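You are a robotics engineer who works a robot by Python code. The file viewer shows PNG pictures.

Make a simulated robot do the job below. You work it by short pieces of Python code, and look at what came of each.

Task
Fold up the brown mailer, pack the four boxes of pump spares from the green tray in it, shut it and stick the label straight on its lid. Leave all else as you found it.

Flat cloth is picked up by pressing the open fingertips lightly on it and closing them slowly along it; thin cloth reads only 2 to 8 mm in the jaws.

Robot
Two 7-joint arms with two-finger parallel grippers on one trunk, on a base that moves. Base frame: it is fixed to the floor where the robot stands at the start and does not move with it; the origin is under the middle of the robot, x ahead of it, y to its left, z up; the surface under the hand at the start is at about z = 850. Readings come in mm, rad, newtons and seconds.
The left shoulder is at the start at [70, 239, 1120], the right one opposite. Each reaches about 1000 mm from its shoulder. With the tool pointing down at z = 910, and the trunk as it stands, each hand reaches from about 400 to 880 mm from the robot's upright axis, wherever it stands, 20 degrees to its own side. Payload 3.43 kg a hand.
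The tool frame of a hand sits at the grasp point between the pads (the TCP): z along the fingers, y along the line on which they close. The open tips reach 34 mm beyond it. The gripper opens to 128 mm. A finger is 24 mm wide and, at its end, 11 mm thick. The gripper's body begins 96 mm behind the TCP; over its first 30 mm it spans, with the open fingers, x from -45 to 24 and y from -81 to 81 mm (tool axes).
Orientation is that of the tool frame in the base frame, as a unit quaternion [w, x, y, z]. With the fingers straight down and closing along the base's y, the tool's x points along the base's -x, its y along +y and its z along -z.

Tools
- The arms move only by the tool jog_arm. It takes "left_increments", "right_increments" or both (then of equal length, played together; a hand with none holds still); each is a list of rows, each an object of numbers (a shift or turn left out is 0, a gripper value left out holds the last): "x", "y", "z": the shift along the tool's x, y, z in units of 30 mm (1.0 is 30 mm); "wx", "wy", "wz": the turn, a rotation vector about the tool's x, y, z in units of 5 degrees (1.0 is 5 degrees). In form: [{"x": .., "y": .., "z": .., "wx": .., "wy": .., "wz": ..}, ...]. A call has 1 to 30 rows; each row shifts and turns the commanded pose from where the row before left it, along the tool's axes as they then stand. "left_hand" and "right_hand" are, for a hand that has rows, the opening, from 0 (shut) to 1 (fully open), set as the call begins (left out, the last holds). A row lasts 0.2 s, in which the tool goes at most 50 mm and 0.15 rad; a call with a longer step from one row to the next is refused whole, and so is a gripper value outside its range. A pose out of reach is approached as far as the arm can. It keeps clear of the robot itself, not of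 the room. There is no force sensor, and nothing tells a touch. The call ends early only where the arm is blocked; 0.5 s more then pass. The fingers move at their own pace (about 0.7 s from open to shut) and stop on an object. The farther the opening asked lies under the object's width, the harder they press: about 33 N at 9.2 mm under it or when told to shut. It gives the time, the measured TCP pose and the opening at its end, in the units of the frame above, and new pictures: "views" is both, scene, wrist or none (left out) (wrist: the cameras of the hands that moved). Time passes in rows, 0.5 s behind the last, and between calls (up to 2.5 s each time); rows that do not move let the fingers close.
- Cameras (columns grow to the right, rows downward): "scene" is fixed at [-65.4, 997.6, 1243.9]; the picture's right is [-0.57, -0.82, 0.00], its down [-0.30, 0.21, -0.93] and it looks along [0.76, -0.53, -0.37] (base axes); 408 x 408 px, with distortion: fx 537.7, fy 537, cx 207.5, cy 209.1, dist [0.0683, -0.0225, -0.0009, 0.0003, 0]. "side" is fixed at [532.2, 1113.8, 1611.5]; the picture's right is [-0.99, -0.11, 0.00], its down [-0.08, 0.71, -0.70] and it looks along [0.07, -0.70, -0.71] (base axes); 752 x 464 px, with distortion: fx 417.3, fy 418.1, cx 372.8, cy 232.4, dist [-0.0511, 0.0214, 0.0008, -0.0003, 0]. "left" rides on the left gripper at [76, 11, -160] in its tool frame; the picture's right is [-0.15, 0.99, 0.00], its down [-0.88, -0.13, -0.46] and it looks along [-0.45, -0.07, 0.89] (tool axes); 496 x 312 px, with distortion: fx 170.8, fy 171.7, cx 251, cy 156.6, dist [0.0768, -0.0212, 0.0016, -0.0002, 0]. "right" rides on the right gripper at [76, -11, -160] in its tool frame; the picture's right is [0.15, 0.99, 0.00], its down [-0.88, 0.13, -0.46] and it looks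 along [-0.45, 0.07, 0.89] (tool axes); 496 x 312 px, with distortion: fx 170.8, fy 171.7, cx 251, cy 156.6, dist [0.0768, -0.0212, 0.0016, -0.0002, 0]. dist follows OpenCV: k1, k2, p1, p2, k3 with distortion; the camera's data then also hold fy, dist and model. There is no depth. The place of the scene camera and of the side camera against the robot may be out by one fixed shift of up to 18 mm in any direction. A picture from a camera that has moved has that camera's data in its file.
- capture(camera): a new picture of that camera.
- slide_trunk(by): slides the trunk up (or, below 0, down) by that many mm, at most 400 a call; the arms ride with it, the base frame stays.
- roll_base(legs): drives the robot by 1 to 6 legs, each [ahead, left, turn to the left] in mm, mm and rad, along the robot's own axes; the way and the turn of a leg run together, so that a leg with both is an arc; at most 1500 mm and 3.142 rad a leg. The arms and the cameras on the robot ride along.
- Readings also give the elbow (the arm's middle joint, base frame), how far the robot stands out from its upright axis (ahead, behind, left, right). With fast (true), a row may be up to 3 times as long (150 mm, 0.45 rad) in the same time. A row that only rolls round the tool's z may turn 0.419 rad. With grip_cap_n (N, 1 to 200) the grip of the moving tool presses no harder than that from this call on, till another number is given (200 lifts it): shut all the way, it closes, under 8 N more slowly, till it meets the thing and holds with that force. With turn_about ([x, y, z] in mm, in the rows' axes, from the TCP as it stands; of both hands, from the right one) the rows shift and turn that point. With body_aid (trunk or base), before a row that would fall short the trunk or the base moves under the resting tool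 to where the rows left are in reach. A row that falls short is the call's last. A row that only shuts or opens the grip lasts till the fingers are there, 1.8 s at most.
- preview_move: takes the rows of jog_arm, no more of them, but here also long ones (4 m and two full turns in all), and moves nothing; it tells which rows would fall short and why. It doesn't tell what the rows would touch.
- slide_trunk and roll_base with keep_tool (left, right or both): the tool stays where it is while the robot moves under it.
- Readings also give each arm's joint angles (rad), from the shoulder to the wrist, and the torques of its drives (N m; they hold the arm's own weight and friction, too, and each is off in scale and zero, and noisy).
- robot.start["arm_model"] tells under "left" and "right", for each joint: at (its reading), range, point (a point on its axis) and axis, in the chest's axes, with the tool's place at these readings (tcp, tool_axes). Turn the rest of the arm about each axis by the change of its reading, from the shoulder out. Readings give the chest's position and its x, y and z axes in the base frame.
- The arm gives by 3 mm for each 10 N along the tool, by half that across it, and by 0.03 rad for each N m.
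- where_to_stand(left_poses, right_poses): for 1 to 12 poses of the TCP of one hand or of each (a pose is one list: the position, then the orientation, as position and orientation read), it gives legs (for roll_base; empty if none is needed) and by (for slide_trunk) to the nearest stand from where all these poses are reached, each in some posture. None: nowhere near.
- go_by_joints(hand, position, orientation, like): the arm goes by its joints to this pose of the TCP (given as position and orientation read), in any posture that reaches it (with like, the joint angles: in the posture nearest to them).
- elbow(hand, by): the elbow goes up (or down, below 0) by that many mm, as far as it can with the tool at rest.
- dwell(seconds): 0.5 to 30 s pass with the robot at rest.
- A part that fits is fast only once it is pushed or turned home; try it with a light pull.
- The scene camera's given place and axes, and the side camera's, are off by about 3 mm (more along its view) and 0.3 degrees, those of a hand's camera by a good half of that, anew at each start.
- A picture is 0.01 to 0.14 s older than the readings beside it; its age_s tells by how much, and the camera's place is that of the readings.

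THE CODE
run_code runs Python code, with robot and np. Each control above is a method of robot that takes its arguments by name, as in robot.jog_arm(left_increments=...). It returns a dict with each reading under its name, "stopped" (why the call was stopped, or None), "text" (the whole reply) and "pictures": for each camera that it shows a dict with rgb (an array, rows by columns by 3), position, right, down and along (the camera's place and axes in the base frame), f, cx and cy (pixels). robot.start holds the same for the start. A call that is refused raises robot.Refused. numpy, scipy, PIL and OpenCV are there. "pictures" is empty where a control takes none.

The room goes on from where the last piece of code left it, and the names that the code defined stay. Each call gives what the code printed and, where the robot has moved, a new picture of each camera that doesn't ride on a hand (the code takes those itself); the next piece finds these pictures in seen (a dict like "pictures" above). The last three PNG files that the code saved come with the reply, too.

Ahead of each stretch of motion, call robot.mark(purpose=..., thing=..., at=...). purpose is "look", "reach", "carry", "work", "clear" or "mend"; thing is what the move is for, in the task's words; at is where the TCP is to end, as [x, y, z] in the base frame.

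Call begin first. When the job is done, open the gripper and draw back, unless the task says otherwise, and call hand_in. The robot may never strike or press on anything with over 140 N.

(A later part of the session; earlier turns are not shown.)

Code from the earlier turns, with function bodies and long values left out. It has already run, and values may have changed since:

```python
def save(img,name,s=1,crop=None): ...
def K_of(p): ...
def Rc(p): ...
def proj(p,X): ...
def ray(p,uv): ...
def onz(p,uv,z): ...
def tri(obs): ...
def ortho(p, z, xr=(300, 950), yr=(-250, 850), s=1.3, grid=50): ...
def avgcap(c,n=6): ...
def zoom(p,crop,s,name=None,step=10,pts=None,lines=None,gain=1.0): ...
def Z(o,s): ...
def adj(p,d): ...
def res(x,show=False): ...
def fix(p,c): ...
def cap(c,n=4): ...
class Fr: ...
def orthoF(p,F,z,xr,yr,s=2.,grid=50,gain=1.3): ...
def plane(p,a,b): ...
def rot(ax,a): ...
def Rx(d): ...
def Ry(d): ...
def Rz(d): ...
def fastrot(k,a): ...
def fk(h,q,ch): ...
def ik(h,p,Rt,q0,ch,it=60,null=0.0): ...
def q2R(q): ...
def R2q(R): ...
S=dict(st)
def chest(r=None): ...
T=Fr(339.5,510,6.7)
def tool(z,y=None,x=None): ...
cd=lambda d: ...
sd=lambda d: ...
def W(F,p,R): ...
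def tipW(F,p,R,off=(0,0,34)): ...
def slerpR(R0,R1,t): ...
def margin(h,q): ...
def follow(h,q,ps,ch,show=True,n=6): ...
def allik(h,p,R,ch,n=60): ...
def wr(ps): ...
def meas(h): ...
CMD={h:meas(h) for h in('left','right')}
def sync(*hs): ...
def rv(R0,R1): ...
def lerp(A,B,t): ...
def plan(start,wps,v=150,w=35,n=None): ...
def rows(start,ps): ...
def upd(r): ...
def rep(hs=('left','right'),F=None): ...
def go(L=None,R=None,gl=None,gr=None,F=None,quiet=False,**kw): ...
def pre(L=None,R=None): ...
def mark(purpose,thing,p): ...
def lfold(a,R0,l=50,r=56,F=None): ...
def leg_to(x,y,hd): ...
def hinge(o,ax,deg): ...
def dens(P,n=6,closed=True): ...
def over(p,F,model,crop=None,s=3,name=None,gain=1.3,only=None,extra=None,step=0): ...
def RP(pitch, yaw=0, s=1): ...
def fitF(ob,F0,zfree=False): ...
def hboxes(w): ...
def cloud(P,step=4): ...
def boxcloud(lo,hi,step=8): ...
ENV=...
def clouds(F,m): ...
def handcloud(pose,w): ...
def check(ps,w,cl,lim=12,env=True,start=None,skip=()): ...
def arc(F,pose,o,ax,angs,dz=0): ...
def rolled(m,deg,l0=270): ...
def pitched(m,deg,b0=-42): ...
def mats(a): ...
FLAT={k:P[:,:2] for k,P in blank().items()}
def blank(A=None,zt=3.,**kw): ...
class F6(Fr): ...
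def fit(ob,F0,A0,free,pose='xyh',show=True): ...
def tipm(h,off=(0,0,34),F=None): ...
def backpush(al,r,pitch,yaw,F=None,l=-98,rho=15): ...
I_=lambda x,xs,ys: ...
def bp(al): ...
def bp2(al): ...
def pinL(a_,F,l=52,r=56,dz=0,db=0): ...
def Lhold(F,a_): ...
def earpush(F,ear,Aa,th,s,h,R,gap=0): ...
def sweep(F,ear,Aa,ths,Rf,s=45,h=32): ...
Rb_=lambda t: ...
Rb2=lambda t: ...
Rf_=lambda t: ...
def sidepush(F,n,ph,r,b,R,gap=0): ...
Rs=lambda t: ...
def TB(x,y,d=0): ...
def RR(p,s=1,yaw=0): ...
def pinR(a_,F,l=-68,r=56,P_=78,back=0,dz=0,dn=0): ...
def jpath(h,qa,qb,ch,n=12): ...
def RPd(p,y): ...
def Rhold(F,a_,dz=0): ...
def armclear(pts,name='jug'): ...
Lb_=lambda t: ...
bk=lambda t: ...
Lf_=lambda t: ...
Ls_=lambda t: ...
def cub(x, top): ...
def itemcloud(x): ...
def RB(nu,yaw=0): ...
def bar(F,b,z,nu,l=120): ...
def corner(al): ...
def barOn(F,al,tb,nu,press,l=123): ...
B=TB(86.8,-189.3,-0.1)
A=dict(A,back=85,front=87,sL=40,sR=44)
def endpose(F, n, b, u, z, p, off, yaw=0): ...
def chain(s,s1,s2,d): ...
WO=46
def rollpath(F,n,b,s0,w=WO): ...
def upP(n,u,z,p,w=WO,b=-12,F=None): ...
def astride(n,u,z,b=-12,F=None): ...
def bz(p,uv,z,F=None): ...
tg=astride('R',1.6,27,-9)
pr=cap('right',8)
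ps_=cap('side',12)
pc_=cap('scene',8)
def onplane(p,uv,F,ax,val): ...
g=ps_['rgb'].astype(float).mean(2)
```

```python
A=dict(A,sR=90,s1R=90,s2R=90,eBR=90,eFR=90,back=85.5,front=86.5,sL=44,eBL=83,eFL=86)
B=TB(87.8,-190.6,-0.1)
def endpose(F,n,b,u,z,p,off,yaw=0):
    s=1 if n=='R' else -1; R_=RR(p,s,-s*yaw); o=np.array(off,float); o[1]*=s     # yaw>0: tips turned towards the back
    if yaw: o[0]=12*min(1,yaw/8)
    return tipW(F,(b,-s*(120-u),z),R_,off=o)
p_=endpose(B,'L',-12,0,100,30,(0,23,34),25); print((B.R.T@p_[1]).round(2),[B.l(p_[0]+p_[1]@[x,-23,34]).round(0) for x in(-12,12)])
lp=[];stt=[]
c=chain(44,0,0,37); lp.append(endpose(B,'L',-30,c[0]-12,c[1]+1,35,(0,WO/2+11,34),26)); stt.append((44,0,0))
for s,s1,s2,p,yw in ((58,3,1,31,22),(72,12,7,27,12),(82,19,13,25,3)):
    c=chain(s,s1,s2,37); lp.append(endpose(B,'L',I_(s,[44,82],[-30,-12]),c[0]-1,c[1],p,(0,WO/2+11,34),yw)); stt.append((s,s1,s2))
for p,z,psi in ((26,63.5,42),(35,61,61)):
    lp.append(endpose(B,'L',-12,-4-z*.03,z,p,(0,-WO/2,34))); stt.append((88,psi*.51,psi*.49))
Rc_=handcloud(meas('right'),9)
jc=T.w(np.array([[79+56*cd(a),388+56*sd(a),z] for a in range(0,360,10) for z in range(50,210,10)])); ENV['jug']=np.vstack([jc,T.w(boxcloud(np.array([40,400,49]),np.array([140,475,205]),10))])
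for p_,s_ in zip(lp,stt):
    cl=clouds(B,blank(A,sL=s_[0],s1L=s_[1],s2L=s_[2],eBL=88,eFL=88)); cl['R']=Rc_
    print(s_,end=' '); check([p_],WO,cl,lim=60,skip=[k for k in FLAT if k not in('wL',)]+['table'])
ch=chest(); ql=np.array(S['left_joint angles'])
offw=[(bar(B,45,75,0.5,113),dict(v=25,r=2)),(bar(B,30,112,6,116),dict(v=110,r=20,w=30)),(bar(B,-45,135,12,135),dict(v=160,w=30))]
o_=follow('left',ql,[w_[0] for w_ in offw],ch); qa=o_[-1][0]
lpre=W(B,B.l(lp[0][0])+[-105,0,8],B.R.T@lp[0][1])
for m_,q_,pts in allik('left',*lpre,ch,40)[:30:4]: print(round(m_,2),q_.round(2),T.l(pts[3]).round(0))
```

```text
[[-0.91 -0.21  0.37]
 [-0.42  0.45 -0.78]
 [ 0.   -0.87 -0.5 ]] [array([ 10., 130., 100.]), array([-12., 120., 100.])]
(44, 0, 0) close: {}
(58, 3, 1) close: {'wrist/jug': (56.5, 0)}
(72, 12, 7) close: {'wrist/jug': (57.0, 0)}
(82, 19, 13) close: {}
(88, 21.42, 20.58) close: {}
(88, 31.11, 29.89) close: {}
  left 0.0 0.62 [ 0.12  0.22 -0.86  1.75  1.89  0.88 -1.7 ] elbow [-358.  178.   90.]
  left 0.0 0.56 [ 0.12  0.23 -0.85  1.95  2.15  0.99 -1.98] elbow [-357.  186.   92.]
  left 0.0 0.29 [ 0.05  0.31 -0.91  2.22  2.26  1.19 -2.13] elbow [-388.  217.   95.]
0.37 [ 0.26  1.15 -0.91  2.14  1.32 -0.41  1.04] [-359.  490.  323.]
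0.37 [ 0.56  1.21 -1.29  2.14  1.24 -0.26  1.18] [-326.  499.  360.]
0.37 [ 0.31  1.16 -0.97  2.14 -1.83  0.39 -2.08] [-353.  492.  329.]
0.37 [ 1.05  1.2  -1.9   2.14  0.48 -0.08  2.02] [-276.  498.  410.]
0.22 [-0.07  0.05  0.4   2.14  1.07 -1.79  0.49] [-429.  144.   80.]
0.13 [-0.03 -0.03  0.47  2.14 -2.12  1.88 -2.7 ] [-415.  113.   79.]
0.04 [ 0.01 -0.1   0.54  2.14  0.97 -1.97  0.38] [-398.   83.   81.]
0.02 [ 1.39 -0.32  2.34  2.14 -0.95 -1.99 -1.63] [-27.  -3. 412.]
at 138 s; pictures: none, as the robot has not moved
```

```python
offw=[(bar(B,45,75,0.5,113),dict(v=25,r=2)),(bar(B,25,112,6,116),dict(v=110,r=20,w=30)),(bar(B,-60,130,10,140),dict(v=170,w=30))]
o_=follow('left',ql,[w_[0] for w_ in offw],ch,show=False); qa=o_[-1][0]
cl=clouds(B,blank(A)); cl['R']=Rc_
check(plan(CMD['left'],offw)[2:],0,cl,lim=15)
for db,yw,dz in ((-95,18,15),(-95,10,15),(-100,26,8)):
    R_=RR(33,-1,yw); lpre=W(B,B.l(lp[0][0])+[db,4,dz],R_)
    qb,e,pts=ik('left',*lpre,np.array([0.5,1.1,-1.2,2.0,1.9,-0.5,0.4]),ch); print(qb.round(2),round(e,2),T.l(pts[3]).round(0),armclear(pts))
    jp=jpath('left',qa,qb,ch)
    print([B.l(p_[0]+p_[1]@[0,0,34]).round(0).tolist() for p_ in jp[::2]])
    check(jp,0,cl,lim=40)
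    o_=follow('left',qb,lp,ch,show=False); print([(x[0][4:].round(2).tolist(),int(armclear(x[3])[1])) for x in o_])
```

```text
close: {}
[ 0.53  1.19 -1.18  2.04  1.85 -0.4   0.52] 0.0 [-323.  495.  353.] [np.float64(391.0), np.float64(166.0)]
[[-58.0, 140.0, 142.0], [-39.0, 118.0, 176.0], [-40.0, 100.0, 190.0], [-55.0, 95.0, 179.0], [-76.0, 115.0, 150.0], [-100.0, 165.0, 110.0], [-126.0, 245.0, 74.0]]
close: {'rail/s2L': (30.9, 7), 'tip+/s2L': (26.5, 10.5), 'fin+/s2L': (33.6, 10), 'tip-/s2L': (29.8, 11)}
[([1.66, -0.41, 0.8], 123), ([1.76, -0.47, 0.67], 129), ([1.94, -0.7, 0.41], 119), ([1.98, -0.9, 0.27], 121), ([1.93, -0.97, 0.28], 130), ([1.75, -0.97, 0.49], 143)]
[ 0.53  1.15 -1.12  1.97  2.   -0.58  0.32] 0.0 [-315.  488.  343.] [np.float64(379.0), np.float64(140.0)]
[[-58.0, 140.0, 142.0], [-36.0, 112.0, 172.0], [-36.0, 91.0, 181.0], [-51.0, 86.0, 167.0], [-73.0, 109.0, 138.0], [-100.0, 162.0, 102.0], [-130.0, 244.0, 74.0]]
close: {'rail/s2L': (17.0, 7), 'hous/s2L': (38.0, 6), 'tip+/front': (34.0, 9), 'tip+/eFL': (36.0, 9), 'fin+/s2L': (28.2, 10), 'tip+/s1L': (34.6, 10.5), 'tip+/s2L': (25.2, 10.5), 'tip+/sL': (39.8, 10.5), 'tip-/s2L': (30.9, 11), 'fin-/s2L': (36.7, 10.5)}
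[([1.66, -0.41, 0.8], 123), ([1.76, -0.47, 0.67], 129), ([1.94, -0.69, 0.41], 119), ([1.98, -0.9, 0.27], 121), ([1.93, -0.96, 0.28], 130), ([1.75, -0.97, 0.49], 143)]
[ 0.6   1.21 -1.36  2.11  1.43 -0.2   0.99] 0.0 [-322.  500.  366.] [np.float64(397.0), np.float64(197.0)]
[[-58.0, 140.0, 142.0], [-43.0, 121.0, 192.0], [-50.0, 99.0, 215.0], [-70.0, 90.0, 207.0], [-93.0, 107.0, 171.0], [-112.0, 158.0, 119.0], [-127.0, 247.0, 67.0]]
close: {'tip+/s2L': (37.4, 11), 'tip-/s2L': (38.0, 11)}
[([1.69, -0.37, 0.79], 123), ([1.8, -0.44, 0.66], 128), ([1.97, -0.67, 0.39], 118), ([2.0, -0.88, 0.26], 120), ([1.95, -0.95, 0.28], 129), ([1.77, -0.95, 0.49], 142)]
at 138 s; pictures: none, as the robot has not moved
```

```python
mark('clear','left ears of the brown mailer',offw[-1][0])
go(L=plan(CMD['left'],offw),F=B); rep(('right',),B)
ch=chest(); qa=np.array(S['left_joint angles'])
lpre=W(B,B.l(lp[0][0])+[-95,4,15],RR(33,-1,18))
qb,e,pts=ik('left',*lpre,np.array([0.53,1.19,-1.18,2.04,1.85,-0.4,0.52]),ch)
out=check(jpath('left',qa,qb,ch),0,cl,lim=40)
ps_=cap('side'); pl=cap('left'); pc_=cap('scene')
over(ps_,B,blank(A),crop=(360,90,530,280),s=5,name='a.png')
over(pl,B,blank(A),s=2,name='b.png',gain=1.5)
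```

```text
t 140.1 rows 8
left tcp [-91.2 138.7 147.7] dev [ 0.2 -1.3 -0. ] [-0.1  0.2  0.1] grip 0.0 q [-0.03  0.3  -0.89  2.22  2.17  1.12 -2.12] elbow [-420.  212.   90.]
right tcp [ -10.6 -117.5   61.9] dev [-0.6 -0.4  0.9] [-0.1  0.1  0.2] grip 8.4 q [ 1.49  0.57 -2.03  1.73  1.4  -1.09  1.22] elbow [ -58. -574.  460.]
close: {'rail/s2L': (30.8, 7), 'tip+/s2L': (28.7, 10.5), 'fin+/s2L': (35.9, 10), 'tip-/s2L': (30.9, 11)}
at 140 s; pictures: scene, side, a.png, b.png
```

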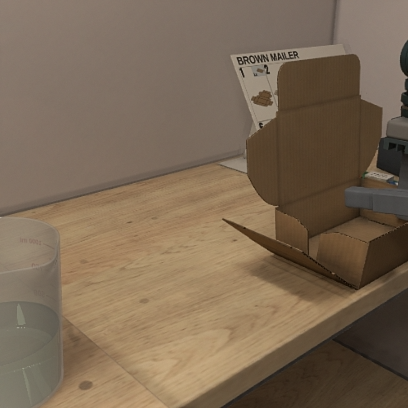

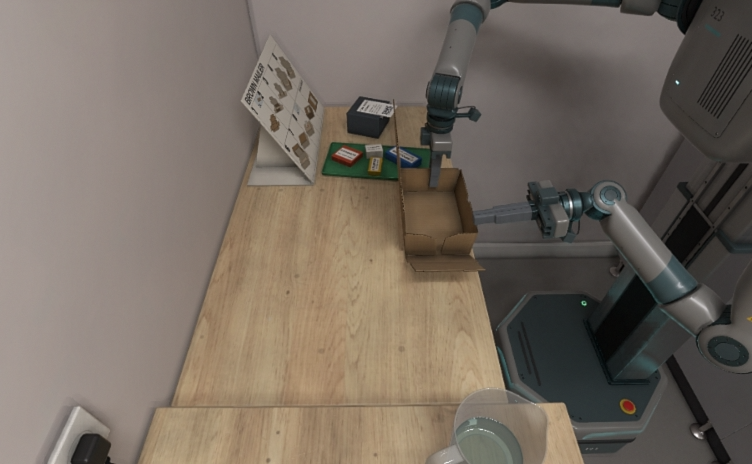

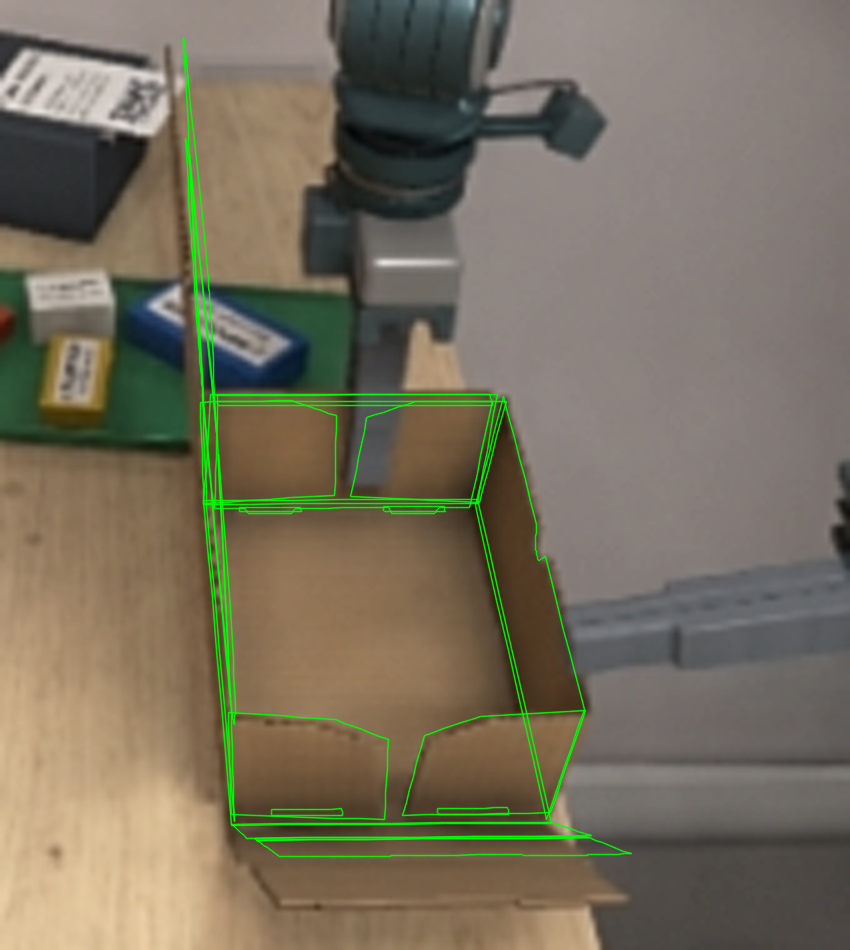

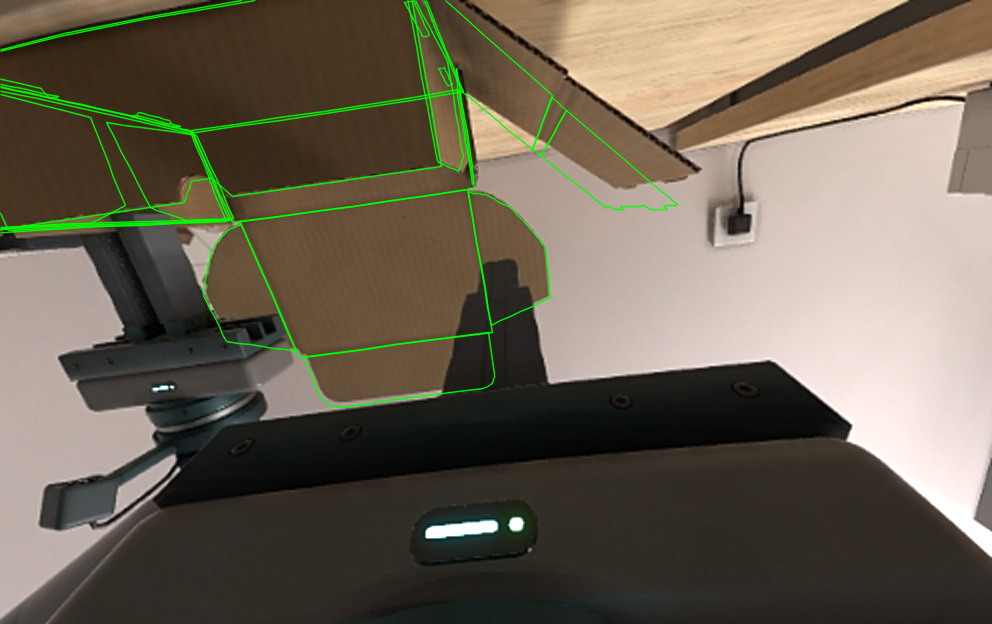

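```python
pl=cap('left',8); ps_=cap('side',8); pc_=cap('scene',8)
zoom(pl,(195,0,305,105),9,'a.png',gain=2.2,step=5)
zoom(ps_,(398,225,490,278),11,'b.png',gain=1.6,step=5)
zoom(pc_,(215,195,408,300),5,'c.png',gain=1.6,step=10)
```

```text
at 140 s; pictures: a.png, b.png, c.png
```

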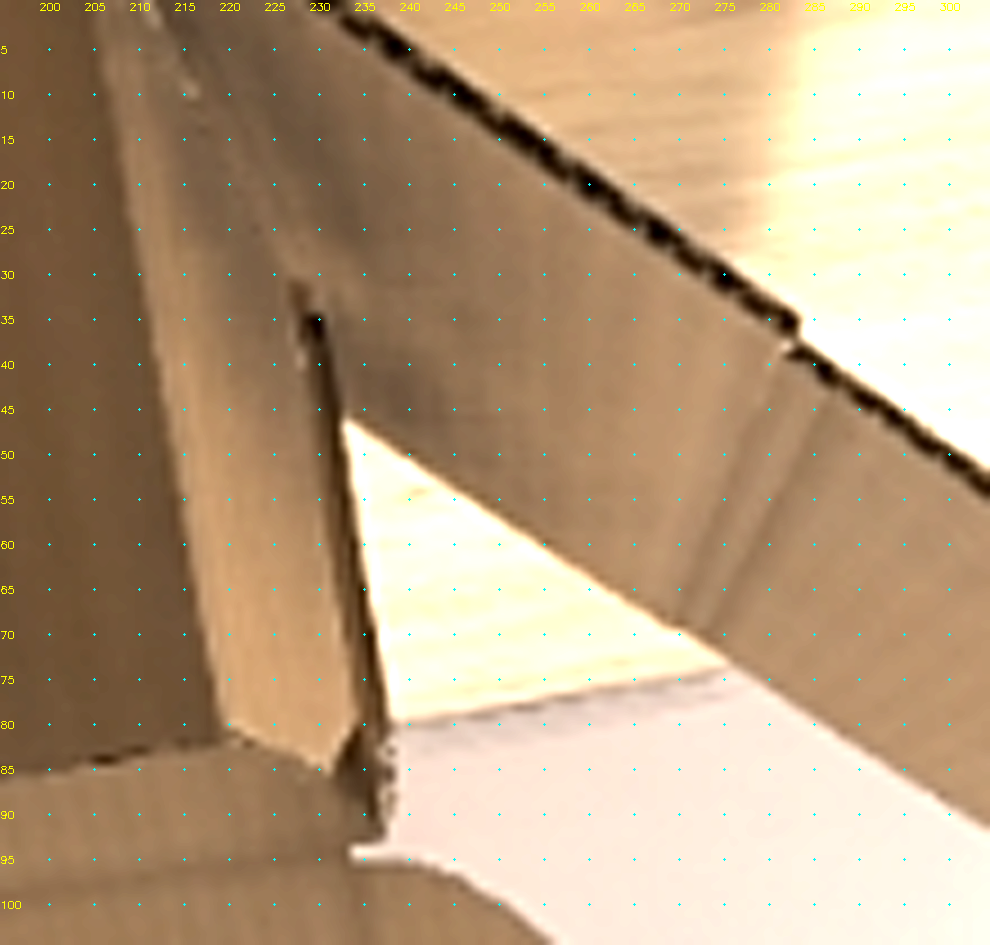

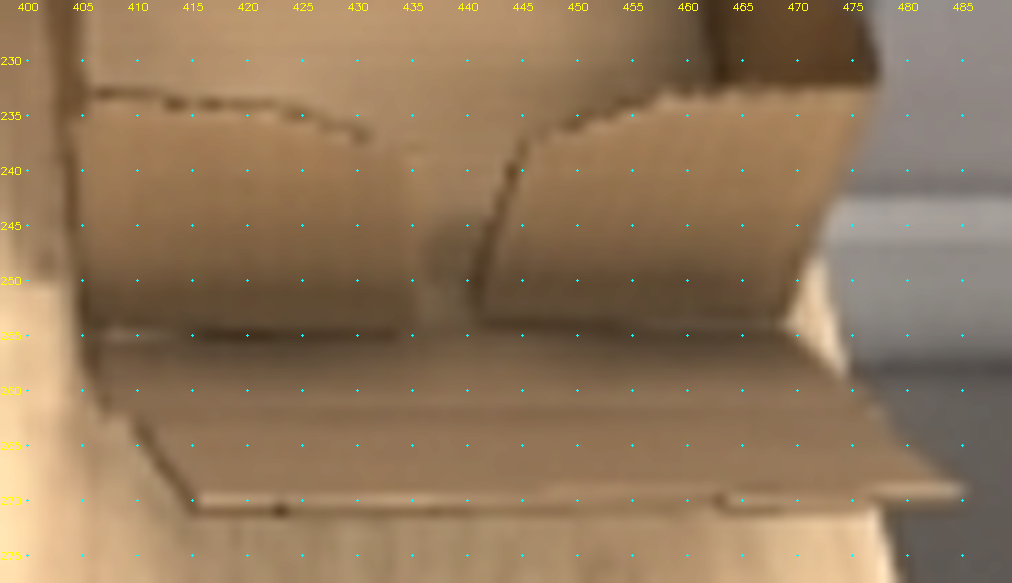

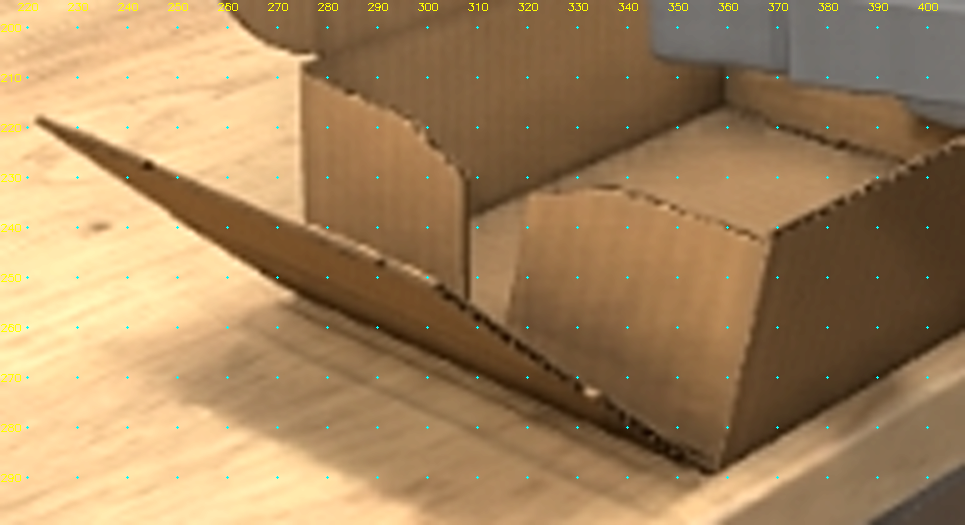

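```python
ob=[(pl,(229.5,34),'eBL',(80,189,1.5)),(pl,(227.3,31),'eFL',(-80,189,0)),(pl,(219,80),'front',(-150,116.5,0)),(pl,(231,85.5),'eFL',(-147,165,0)),(pl,(234,80),'eFL',(-135,189,0)),(pl,(283,36),'sL',(-76.5,195.5,1.5)),(pl,(233.5,94),'back',(153,113,3)),
(pc_,(221.5,218),'s2L',(71,278,1.5)),(pc_,(302,252),'s2L',(-71,278,1.5)),(pc_,(358,288.5),'base',(-77,119,0)),(pc_,(369,241),'front',(-151,116.5,0)),(pc_,(275,207.5),'back',(150,116.5,0)),(pc_,(307.5,229.5),'eBL',(135,189,1.5)),(pc_,(297,218.5),'eBL',(147,165,1.5)),(pc_,(320,233),'eFL',(-135,189,1.5)),(pc_,(359.5,215.5),'base',(74,-114,3)),
(ps_,(434.5,238.5),'eBL',(135,189,1.5)),(ps_,(445,237.5),'eFL',(-135,189,1.5)),(ps_,(441,253.5),'eFL',(-80,189,0)),(ps_,(434.5,254.7),'eBL',(80,189,0)),(ps_,(477,232.3),'front',(-151,116.5,0)),(ps_,(469,254),'base',(-77,118,2)),(ps_,(415,269.7),'s2L',(71,278,1.5)),(ps_,(485.5,269),'s2L',(-71,278,1.5))]
Fx,A1=fit(ob,B,dict(A,sL=34,eBL=80),['back','front','eBL','eFL','sL'])
M=mats(A1)
for k,q_ in (('eBL',(80,189,0)),('eFL',(-80,189,0))):
    c_=(M[k]@[*q_,1]); print(k,c_[:3].round(1),'above side wall face',(np.linalg.inv(M['sL'])@c_)[:3].round(1))
zoom(pc_,(350,200,408,235),16,'c.png',gain=1.6,step=5)
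zoom(ps_,(398,180,462,200),16,'b.png',gain=1.8,step=0)
```

```text
F6(T [  90.8 -190.7    0. ], yaw 0.15, pitch 0.00, roll 0.00) {'back': 84.9, 'front': 85.4, 'eBL': 81.7, 'eFL': 85.1, 'sL': 37.5} res [1.2 0.5 0.2 0.8 1.1 1.6 1.9 1.  0.1 0.9 1.2 1.3 0.7 0.4 0.6 0.3 1.4 1.
 1.5 0.8 0.7 0.4 0.9 1.2]
eBL [  5.6 128.5  11.3] above side wall face [  5.6 132.7   4.1]
eFL [ -4.9 124.2  10.8] above side wall face [ -4.9 129.    6.3]
at 140 s; pictures: c.png, b.png
```

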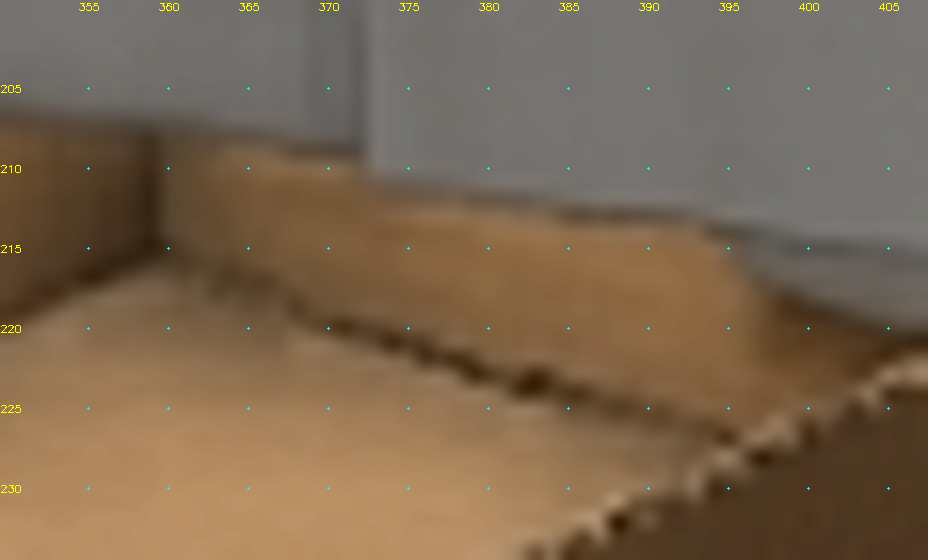

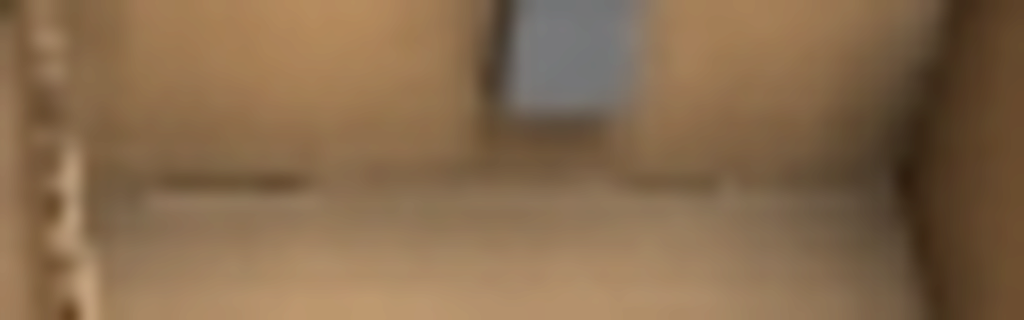

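```python
B=TB(89.5,-190.7,0.0); A=dict(A,sL=37.5,back=85,front=85.5,eBL=82,eFL=85)
lp=[];stt=[]
c=chain(37.5,0,0,43); lp.append(endpose(B,'L',-32,c[0]-7,c[1]-4,28,(0,WO/2+11,34),27)); stt.append((37.5,0,0))
for s,s1,s2,p,yw,d_ in ((46,1,0,28,25,41),(58,5,2,28,21,39),(72,13,8,26,12,37.5),(82,20,14,25,3,37)):
    c=chain(s,s1,s2,d_); lp.append(endpose(B,'L',I_(s,[40,82],[-32,-10]),c[0]-1,c[1],p,(0,WO/2+11,34),yw)); stt.append((s,s1,s2))
for p,z,psi in ((26,63.5,42),(35,61,61)):
    lp.append(endpose(B,'L',-10,-4-z*.03,z,p,(0,-WO/2,34))); stt.append((88,psi*.51,psi*.49))
for p_,s_ in zip(lp,stt):
    cl=clouds(B,blank(A,sL=s_[0],s1L=s_[1],s2L=s_[2],eBL=88,eFL=88)); cl['R']=Rc_
    print(s_,end=' '); o1=check([p_],WO,cl,lim=55,skip=list(FLAT)+['table']); o1=check([p_],WO,cl,lim=14)
lpre=W(B,B.l(lp[0][0])+[-92,2,18],RR(29,-1,20))
qb,e,pts=ik('left',*lpre,np.array([0.53,1.19,-1.18,2.04,1.85,-0.4,0.52]),ch); print(qb.round(2),e)
cl=clouds(B,blank(A)); cl['R']=Rc_
out=check(jpath('left',qa,qb,ch),0,cl,lim=40)
app=plan(lpre,[(W(B,B.l(lp[0][0])+[-55,0,2],RR(28,-1,25)),dict(v=110,r=15)),(lp[0],dict(v=110))])
out2=check(app,WO,cl,lim=20)
o_=follow('left',qb,lp,ch,show=False); print([(x[0][4:].round(2).tolist(),int(armclear(x[3])[1])) for x in o_])
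assert min([v_[0] for v_ in out.values()]+[99])>15 and min([v_[0] for v_ in out2.values()]+[99])>3
mark('reach','left inner wall of the brown mailer',lp[0])
r=robot.go_by_joints(hand='left',position=[float(x) for x in lpre[0]],orientation=[float(x) for x in R2q(lpre[1])],like=[float(x) for x in qb])
upd(r); print(r['stopped']); CMD['left']=lpre; rep(('left',),B)
assert not r['stopped']
go(L=app,gl=WO/128,F=B)
ps_=cap('side'); pl=cap('left')
over(ps_,B,blank(A),crop=(360,120,560,340),s=4,name='a.png')
over(pl,B,blank(A),s=2,name='b.png',gain=1.5)
```

```text
(37.5, 0, 0) close: {'hous/table2': (45.2, 0)}
close: {'tip+/table': (13.9, 0), 'tip-/s2L': (10.6, 0), 'fin-/s2L': (9.8, 0)}
(46, 1, 0) close: {}
close: {'tip-/s2L': (4.1, 0), 'fin-/s2L': (8.4, 0)}
(58, 5, 2) close: {'wrist/jug': (49.9, 0)}
close: {'tip-/s2L': (4.2, 0)}
(72, 13, 8) close: {}
close: {'tip-/s2L': (4.6, 0)}
(82, 20, 14) close: {}
close: {'tip+/sL': (10.7, 0), 'tip+/s1L': (12.8, 0), 'tip-/s2L': (3.4, 0)}
(88, 21.42, 20.58) close: {}
close: {'tip+/eBL': (11.0, 0), 'tip+/eFL': (8.4, 0), 'tip+/sL': (5.5, 0), 'tip+/s1L': (13.7, 0), 'tip-/s2L': (3.3, 0)}
(88, 31.11, 29.89) close: {}
close: {'tip+/eBL': (10.8, 0), 'tip+/eFL': (8.3, 0), 'tip+/sL': (5.3, 0), 'tip-/s2L': (3.8, 0)}
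[ 0.4   1.16 -1.09  1.99  2.05 -0.36  0.28] 1.8447908260781452e-06
close: {'rail/s2L': (35.0, 7), 'tip+/front': (32.1, 8.5), 'tip+/eFL': (33.8, 8), 'tip-/front': (35.7, 8.5), 'tip-/eFL': (38.1, 8.5), 'fin+/s2L': (28.0, 10), 'tip+/s1L': (30.5, 10), 'tip+/s2L': (18.6, 10.5), 'tip+/sL': (34.6, 10), 'tip-/s2L': (25.0, 10.5), 'fin-/s2L': (36.5, 10.5), 'tip-/s1L': (37.4, 10.5)}
close: {'tip-/s2L': (9.1, 2.5), 'tip+/table': (13.9, 5), 'fin-/s2L': (9.8, 4.5)}
[([1.98, -0.39, 0.39], 117), ([1.89, -0.42, 0.5], 121), ([1.85, -0.52, 0.55], 122), ([1.92, -0.72, 0.4], 118), ([1.95, -0.92, 0.29], 122), ([1.91, -0.99, 0.29], 130), ([1.73, -0.99, 0.5], 142)]
None
left tcp [-133.6  277.9   76.6] dev [ 0.6  0.5 -1.3] [-0.1  0.3 -0. ] grip 0.0 q [ 0.43  1.17 -1.12  2.    2.05 -0.35  0.29] elbow [-337.  494.  336.]
t 146.4 rows 6
left tcp [-41.5 274.7  60. ] dev [ 0.7 -0.8  0.1] [-0.2  0.1 -0. ] grip 45.5 q [ 0.51  1.03 -1.1   1.8   2.02 -0.35  0.37] elbow [-295.  464.  303.]
at 146 s; pictures: scene, side, a.png, b.png
```

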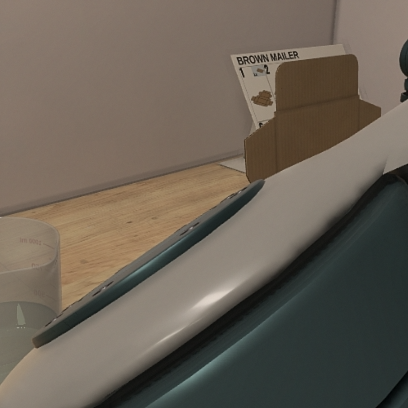

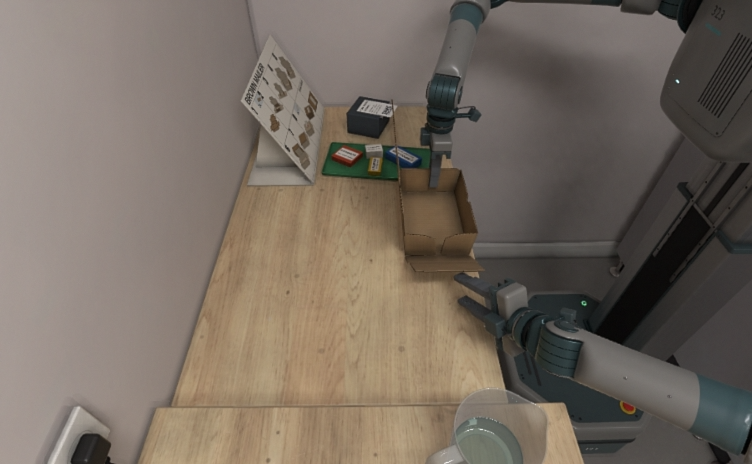

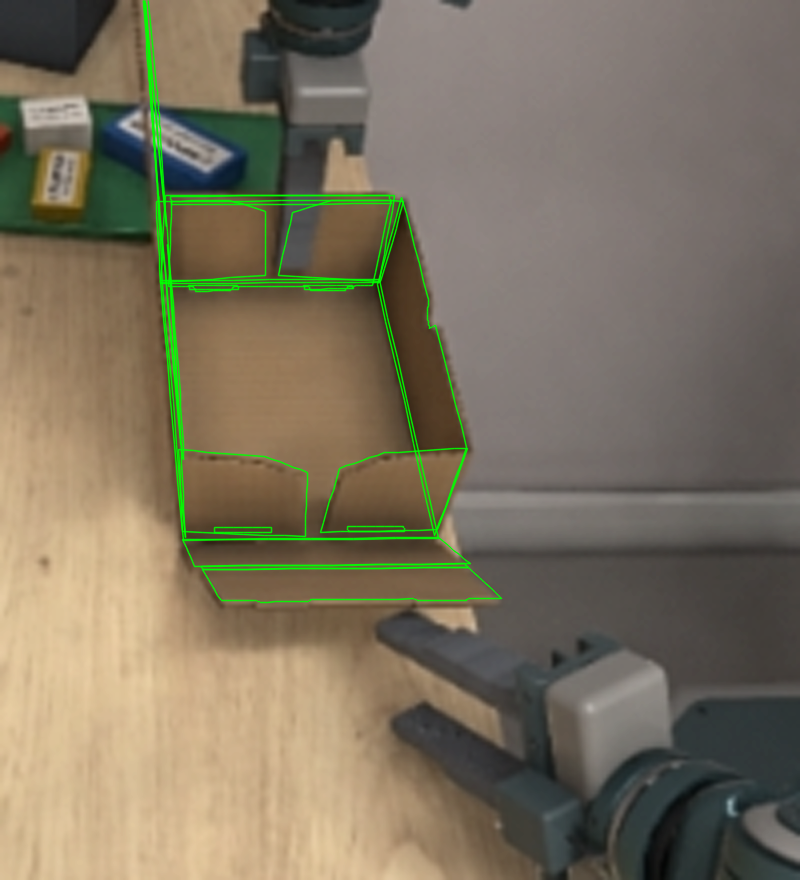

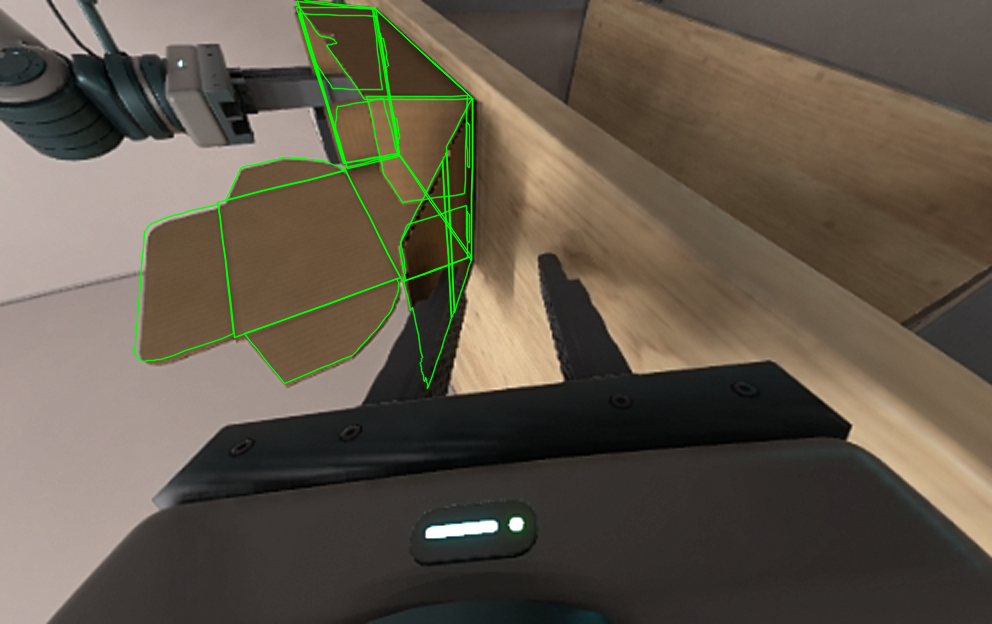

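```python
mark('work','left inner wall of the brown mailer',lp[-1])
go(L=plan(CMD['left'],[(p_,dict(v=60,w=25)) for p_ in lp[1:4]]),F=B); rep(('right',),B)
ps_=cap('side'); pl=cap('left')
A1=dict(A,sL=72,s1L=13,s2L=8,eBL=86,eFL=86)
over(ps_,B,blank(A1),crop=(380,150,520,300),s=6,name='a.png')
over(pl,B,blank(A1),crop=(120,20,340,200),s=4,name='b.png',gain=1.7)
```

```text
t 149.1 rows 10
left tcp [-13.  191.1 104.5] dev [-0.1 -0.5  0.4] [ 0.  -0.1 -0.2] grip 45.4 q [ 0.7   0.86 -1.14  1.7   2.04 -0.61  0.34] elbow [-224.  417.  286.]
right tcp [ -12.3 -114.4   62.5] dev [-0.4  2.6  1.5] [ 0.   0.1 -0.1] grip 8.4 q [ 1.48  0.57 -2.03  1.73  1.4  -1.09  1.22] elbow [ -62. -572.  462.]
at 149 s; pictures: scene, side, a.png, b.png
```

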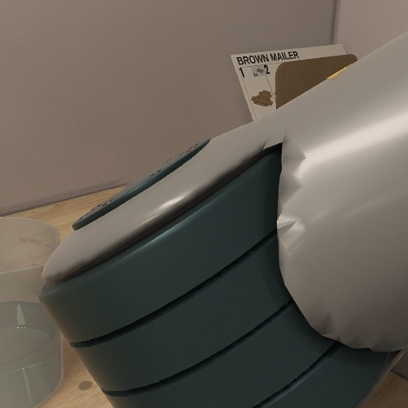

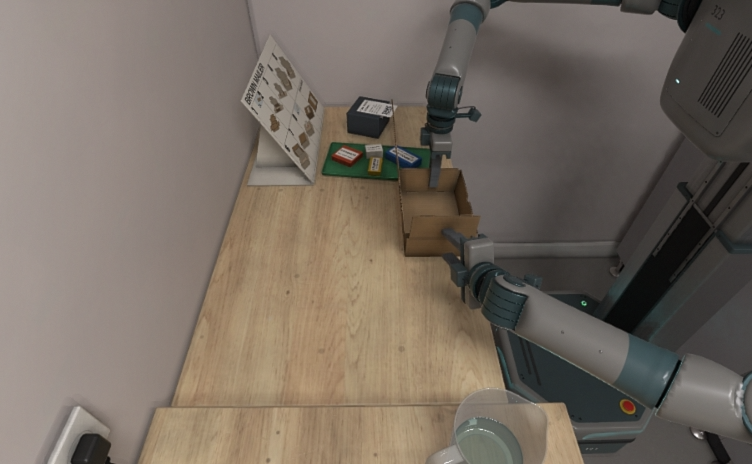

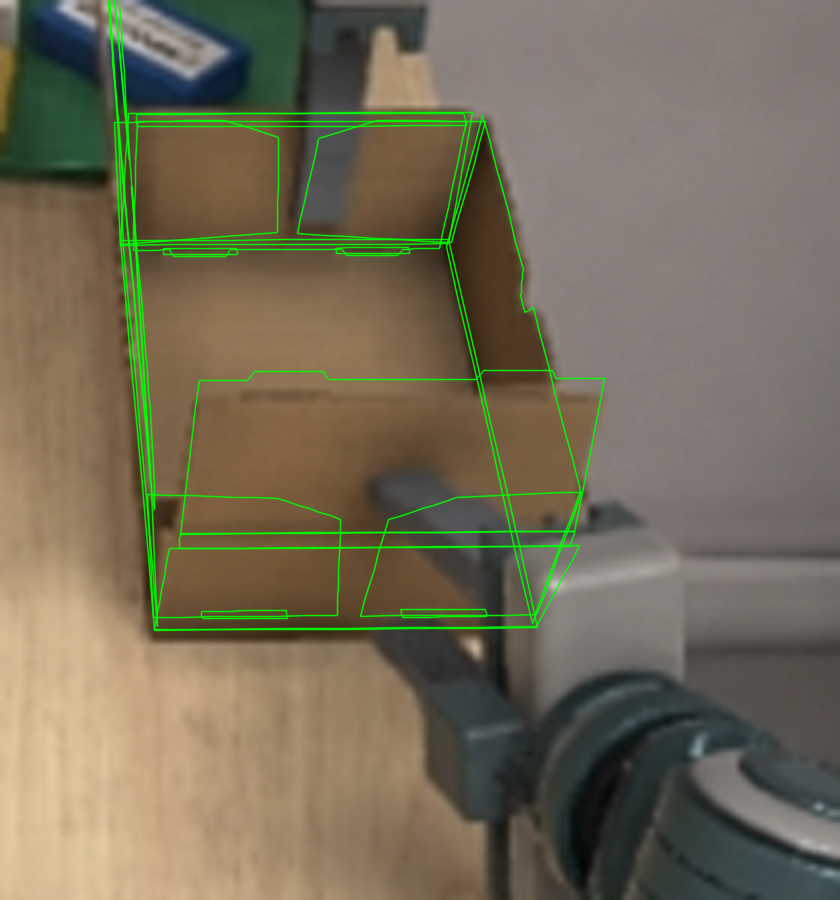

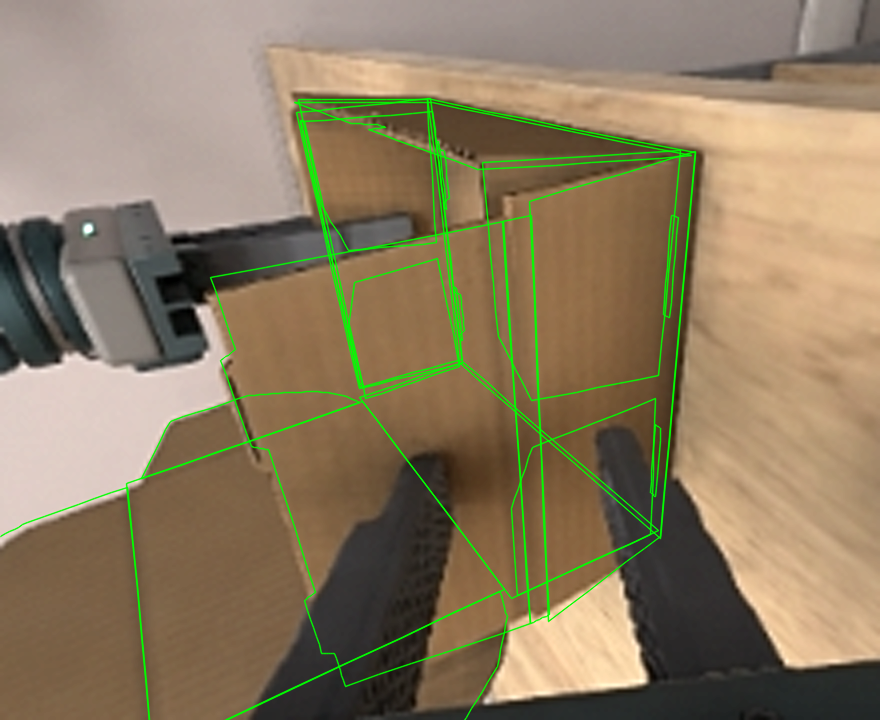

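```python
def Bnow():
    t_=T.l(meas('right')[0]); return TB(t_[0]+12.3,t_[1]+117.4)
B=Bnow(); print(T.l(B.o))
c=chain(84,18,13,37)
l2=[endpose(B,'L',-10,c[0]-1,c[1],25,(0,WO/2+11,34),3)]+[endpose(B,'L',-10,-3.3-z*.03,z,p,(0,-WO/2,34)) for p,z in((26,63.5),(35,61))]
l2+=[upP('L',23,92,37,b=-10),upP('L',25.3,85,39,b=-10),upP('L',27,73,42,b=-10)]
go(L=plan(CMD['left'],[(p_,dict(v=45,w=20)) for p_ in l2]),F=B); rep(('right',),B)
ps_=cap('side'); pl=cap('left')
A1=dict(A,sL=89,s1L=55,s2L=55,eBL=90,eFL=90)
over(ps_,B,blank(A1),crop=(380,150,520,300),s=6,name='a.png')
zoom(pl,(120,20,340,200),4,'b.png',gain=1.7,step=0)
```

```text
[  89.53186724 -187.69429474    0.        ]
t 151.8 rows 11
left tcp [ -9.6 132.3  80.4] dev [ 0.4 -1.4  1.7] [-0.6  0.1  0.2] grip 46.2 q [ 0.94  0.71 -1.36  1.64  1.78 -0.78  0.58] elbow [-144.  370.  314.]
right tcp [ -13.8 -119.8   61.8] dev [-1.9  0.1  0.8] [-0.1  0.   0.5] grip 8.5 q [ 1.48  0.57 -2.03  1.73  1.4  -1.09  1.22] elbow [ -62. -572.  462.]
at 152 s; pictures: scene, side, a.png, b.png
```

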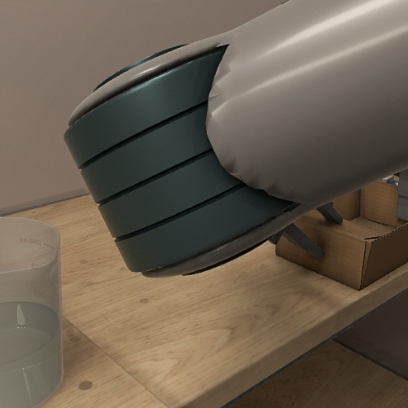

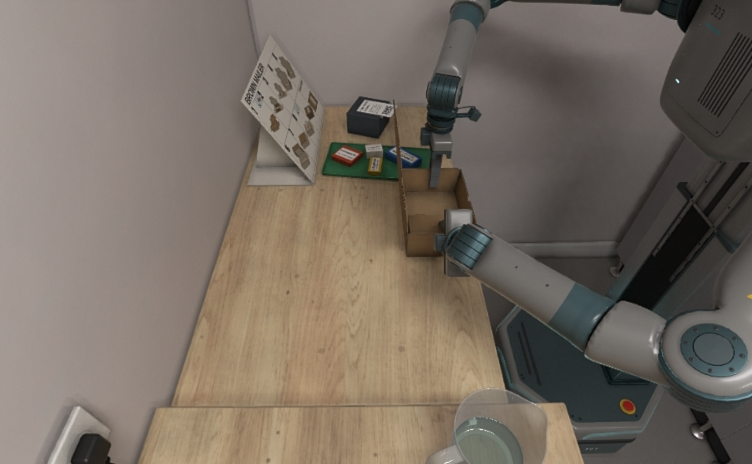

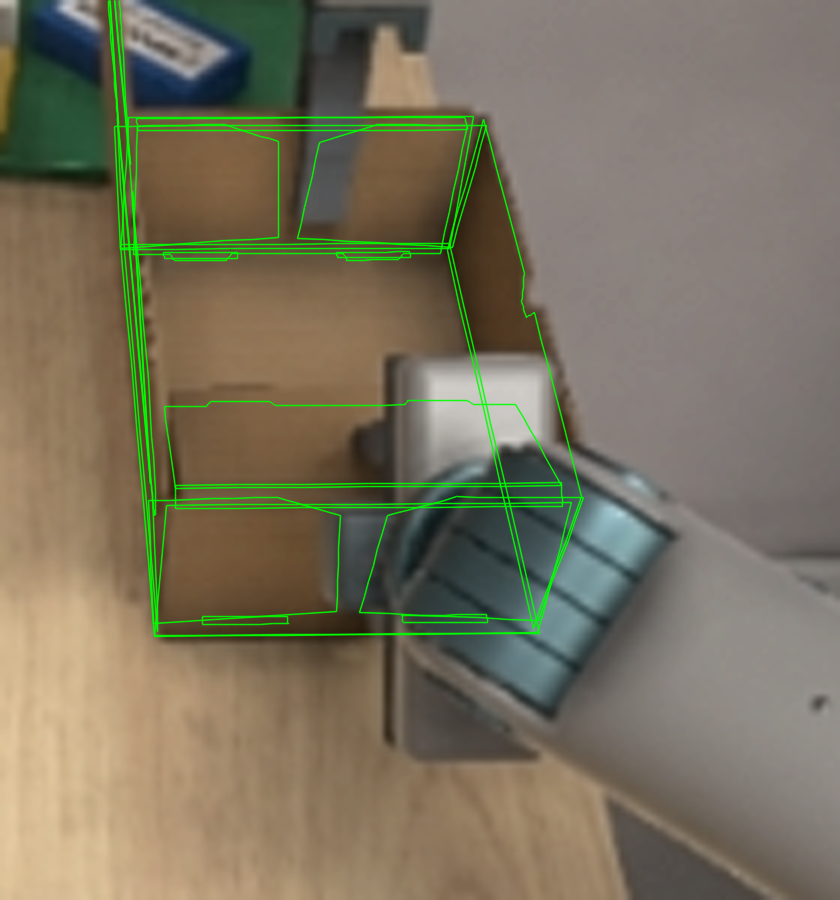

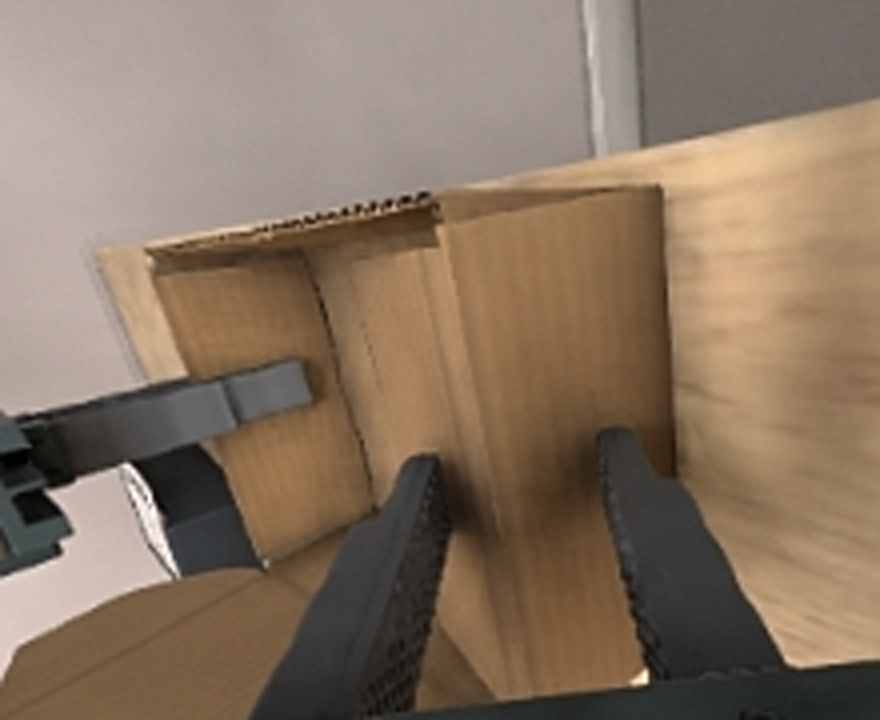

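```python
B=Bnow(); print(T.l(B.o))
l3=[upP('L',28,61.5,49,b=-9),upP('L',33.5,50.5,61,b=-8),upP('L',36.5,38.5,77,b=-7),upP('L',35.5,26.5,90,b=-6)]
go(L=plan(CMD['left'],[(p_,dict(v=38,w=24)) for p_ in l3]),F=B); rep(('right',),B)
pl0=cap('left',2)
zoom(pl0,(150,20,340,200),4,'c.png',gain=1.7,step=0)
d_=B.R.T@(meas('left')[0]-CMD['left'][0])
assert abs(d_[2])<5 and abs(d_[1])<5
go(L=plan(CMD['left'],[astride('L',4.5,26.5,-6)],n=3),gl=30/128,F=B); rep(('right',),B)
ps_=cap('side'); pl=cap('left')
zoom(pl,(150,20,340,200),4,'b.png',gain=1.7,step=0)
```

```text
[  88.03671854 -190.13653354    0.        ]
t 155.2 rows 12
left tcp [ -6.4 106.3  61.3] dev [-0.4 -1.2  0.8] [-0.3  0.1 -0.2] grip 45.6 q [ 1.28  0.34 -1.71  1.6   1.28 -1.34  1.32] elbow [-37. 227. 382.]
right tcp [ -11.9 -117.    61.8] dev [-1.4  0.5  0.8] [-0.  -0.   0.3] grip 8.4 q [ 1.48  0.57 -2.03  1.74  1.4  -1.09  1.23] elbow [ -62. -572.  462.]
t 156.2 rows 3
left tcp [ -5.5 114.1  60.2] dev [ 0.5 -1.4 -0.3] [-0.1 -0.1  0.1] grip 30.1 q [ 1.28  0.35 -1.72  1.61  1.28 -1.33  1.32] elbow [-36. 229. 388.]
right tcp [ -10.5 -114.9   62.4] dev [-0.1  2.7  1.4] [ 0.2 -0.   0.1] grip 8.4 q [ 1.48  0.57 -2.03  1.74  1.39 -1.08  1.23] elbow [ -62. -572.  462.]
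at 156 s; pictures: scene, side, c.png, b.png
```

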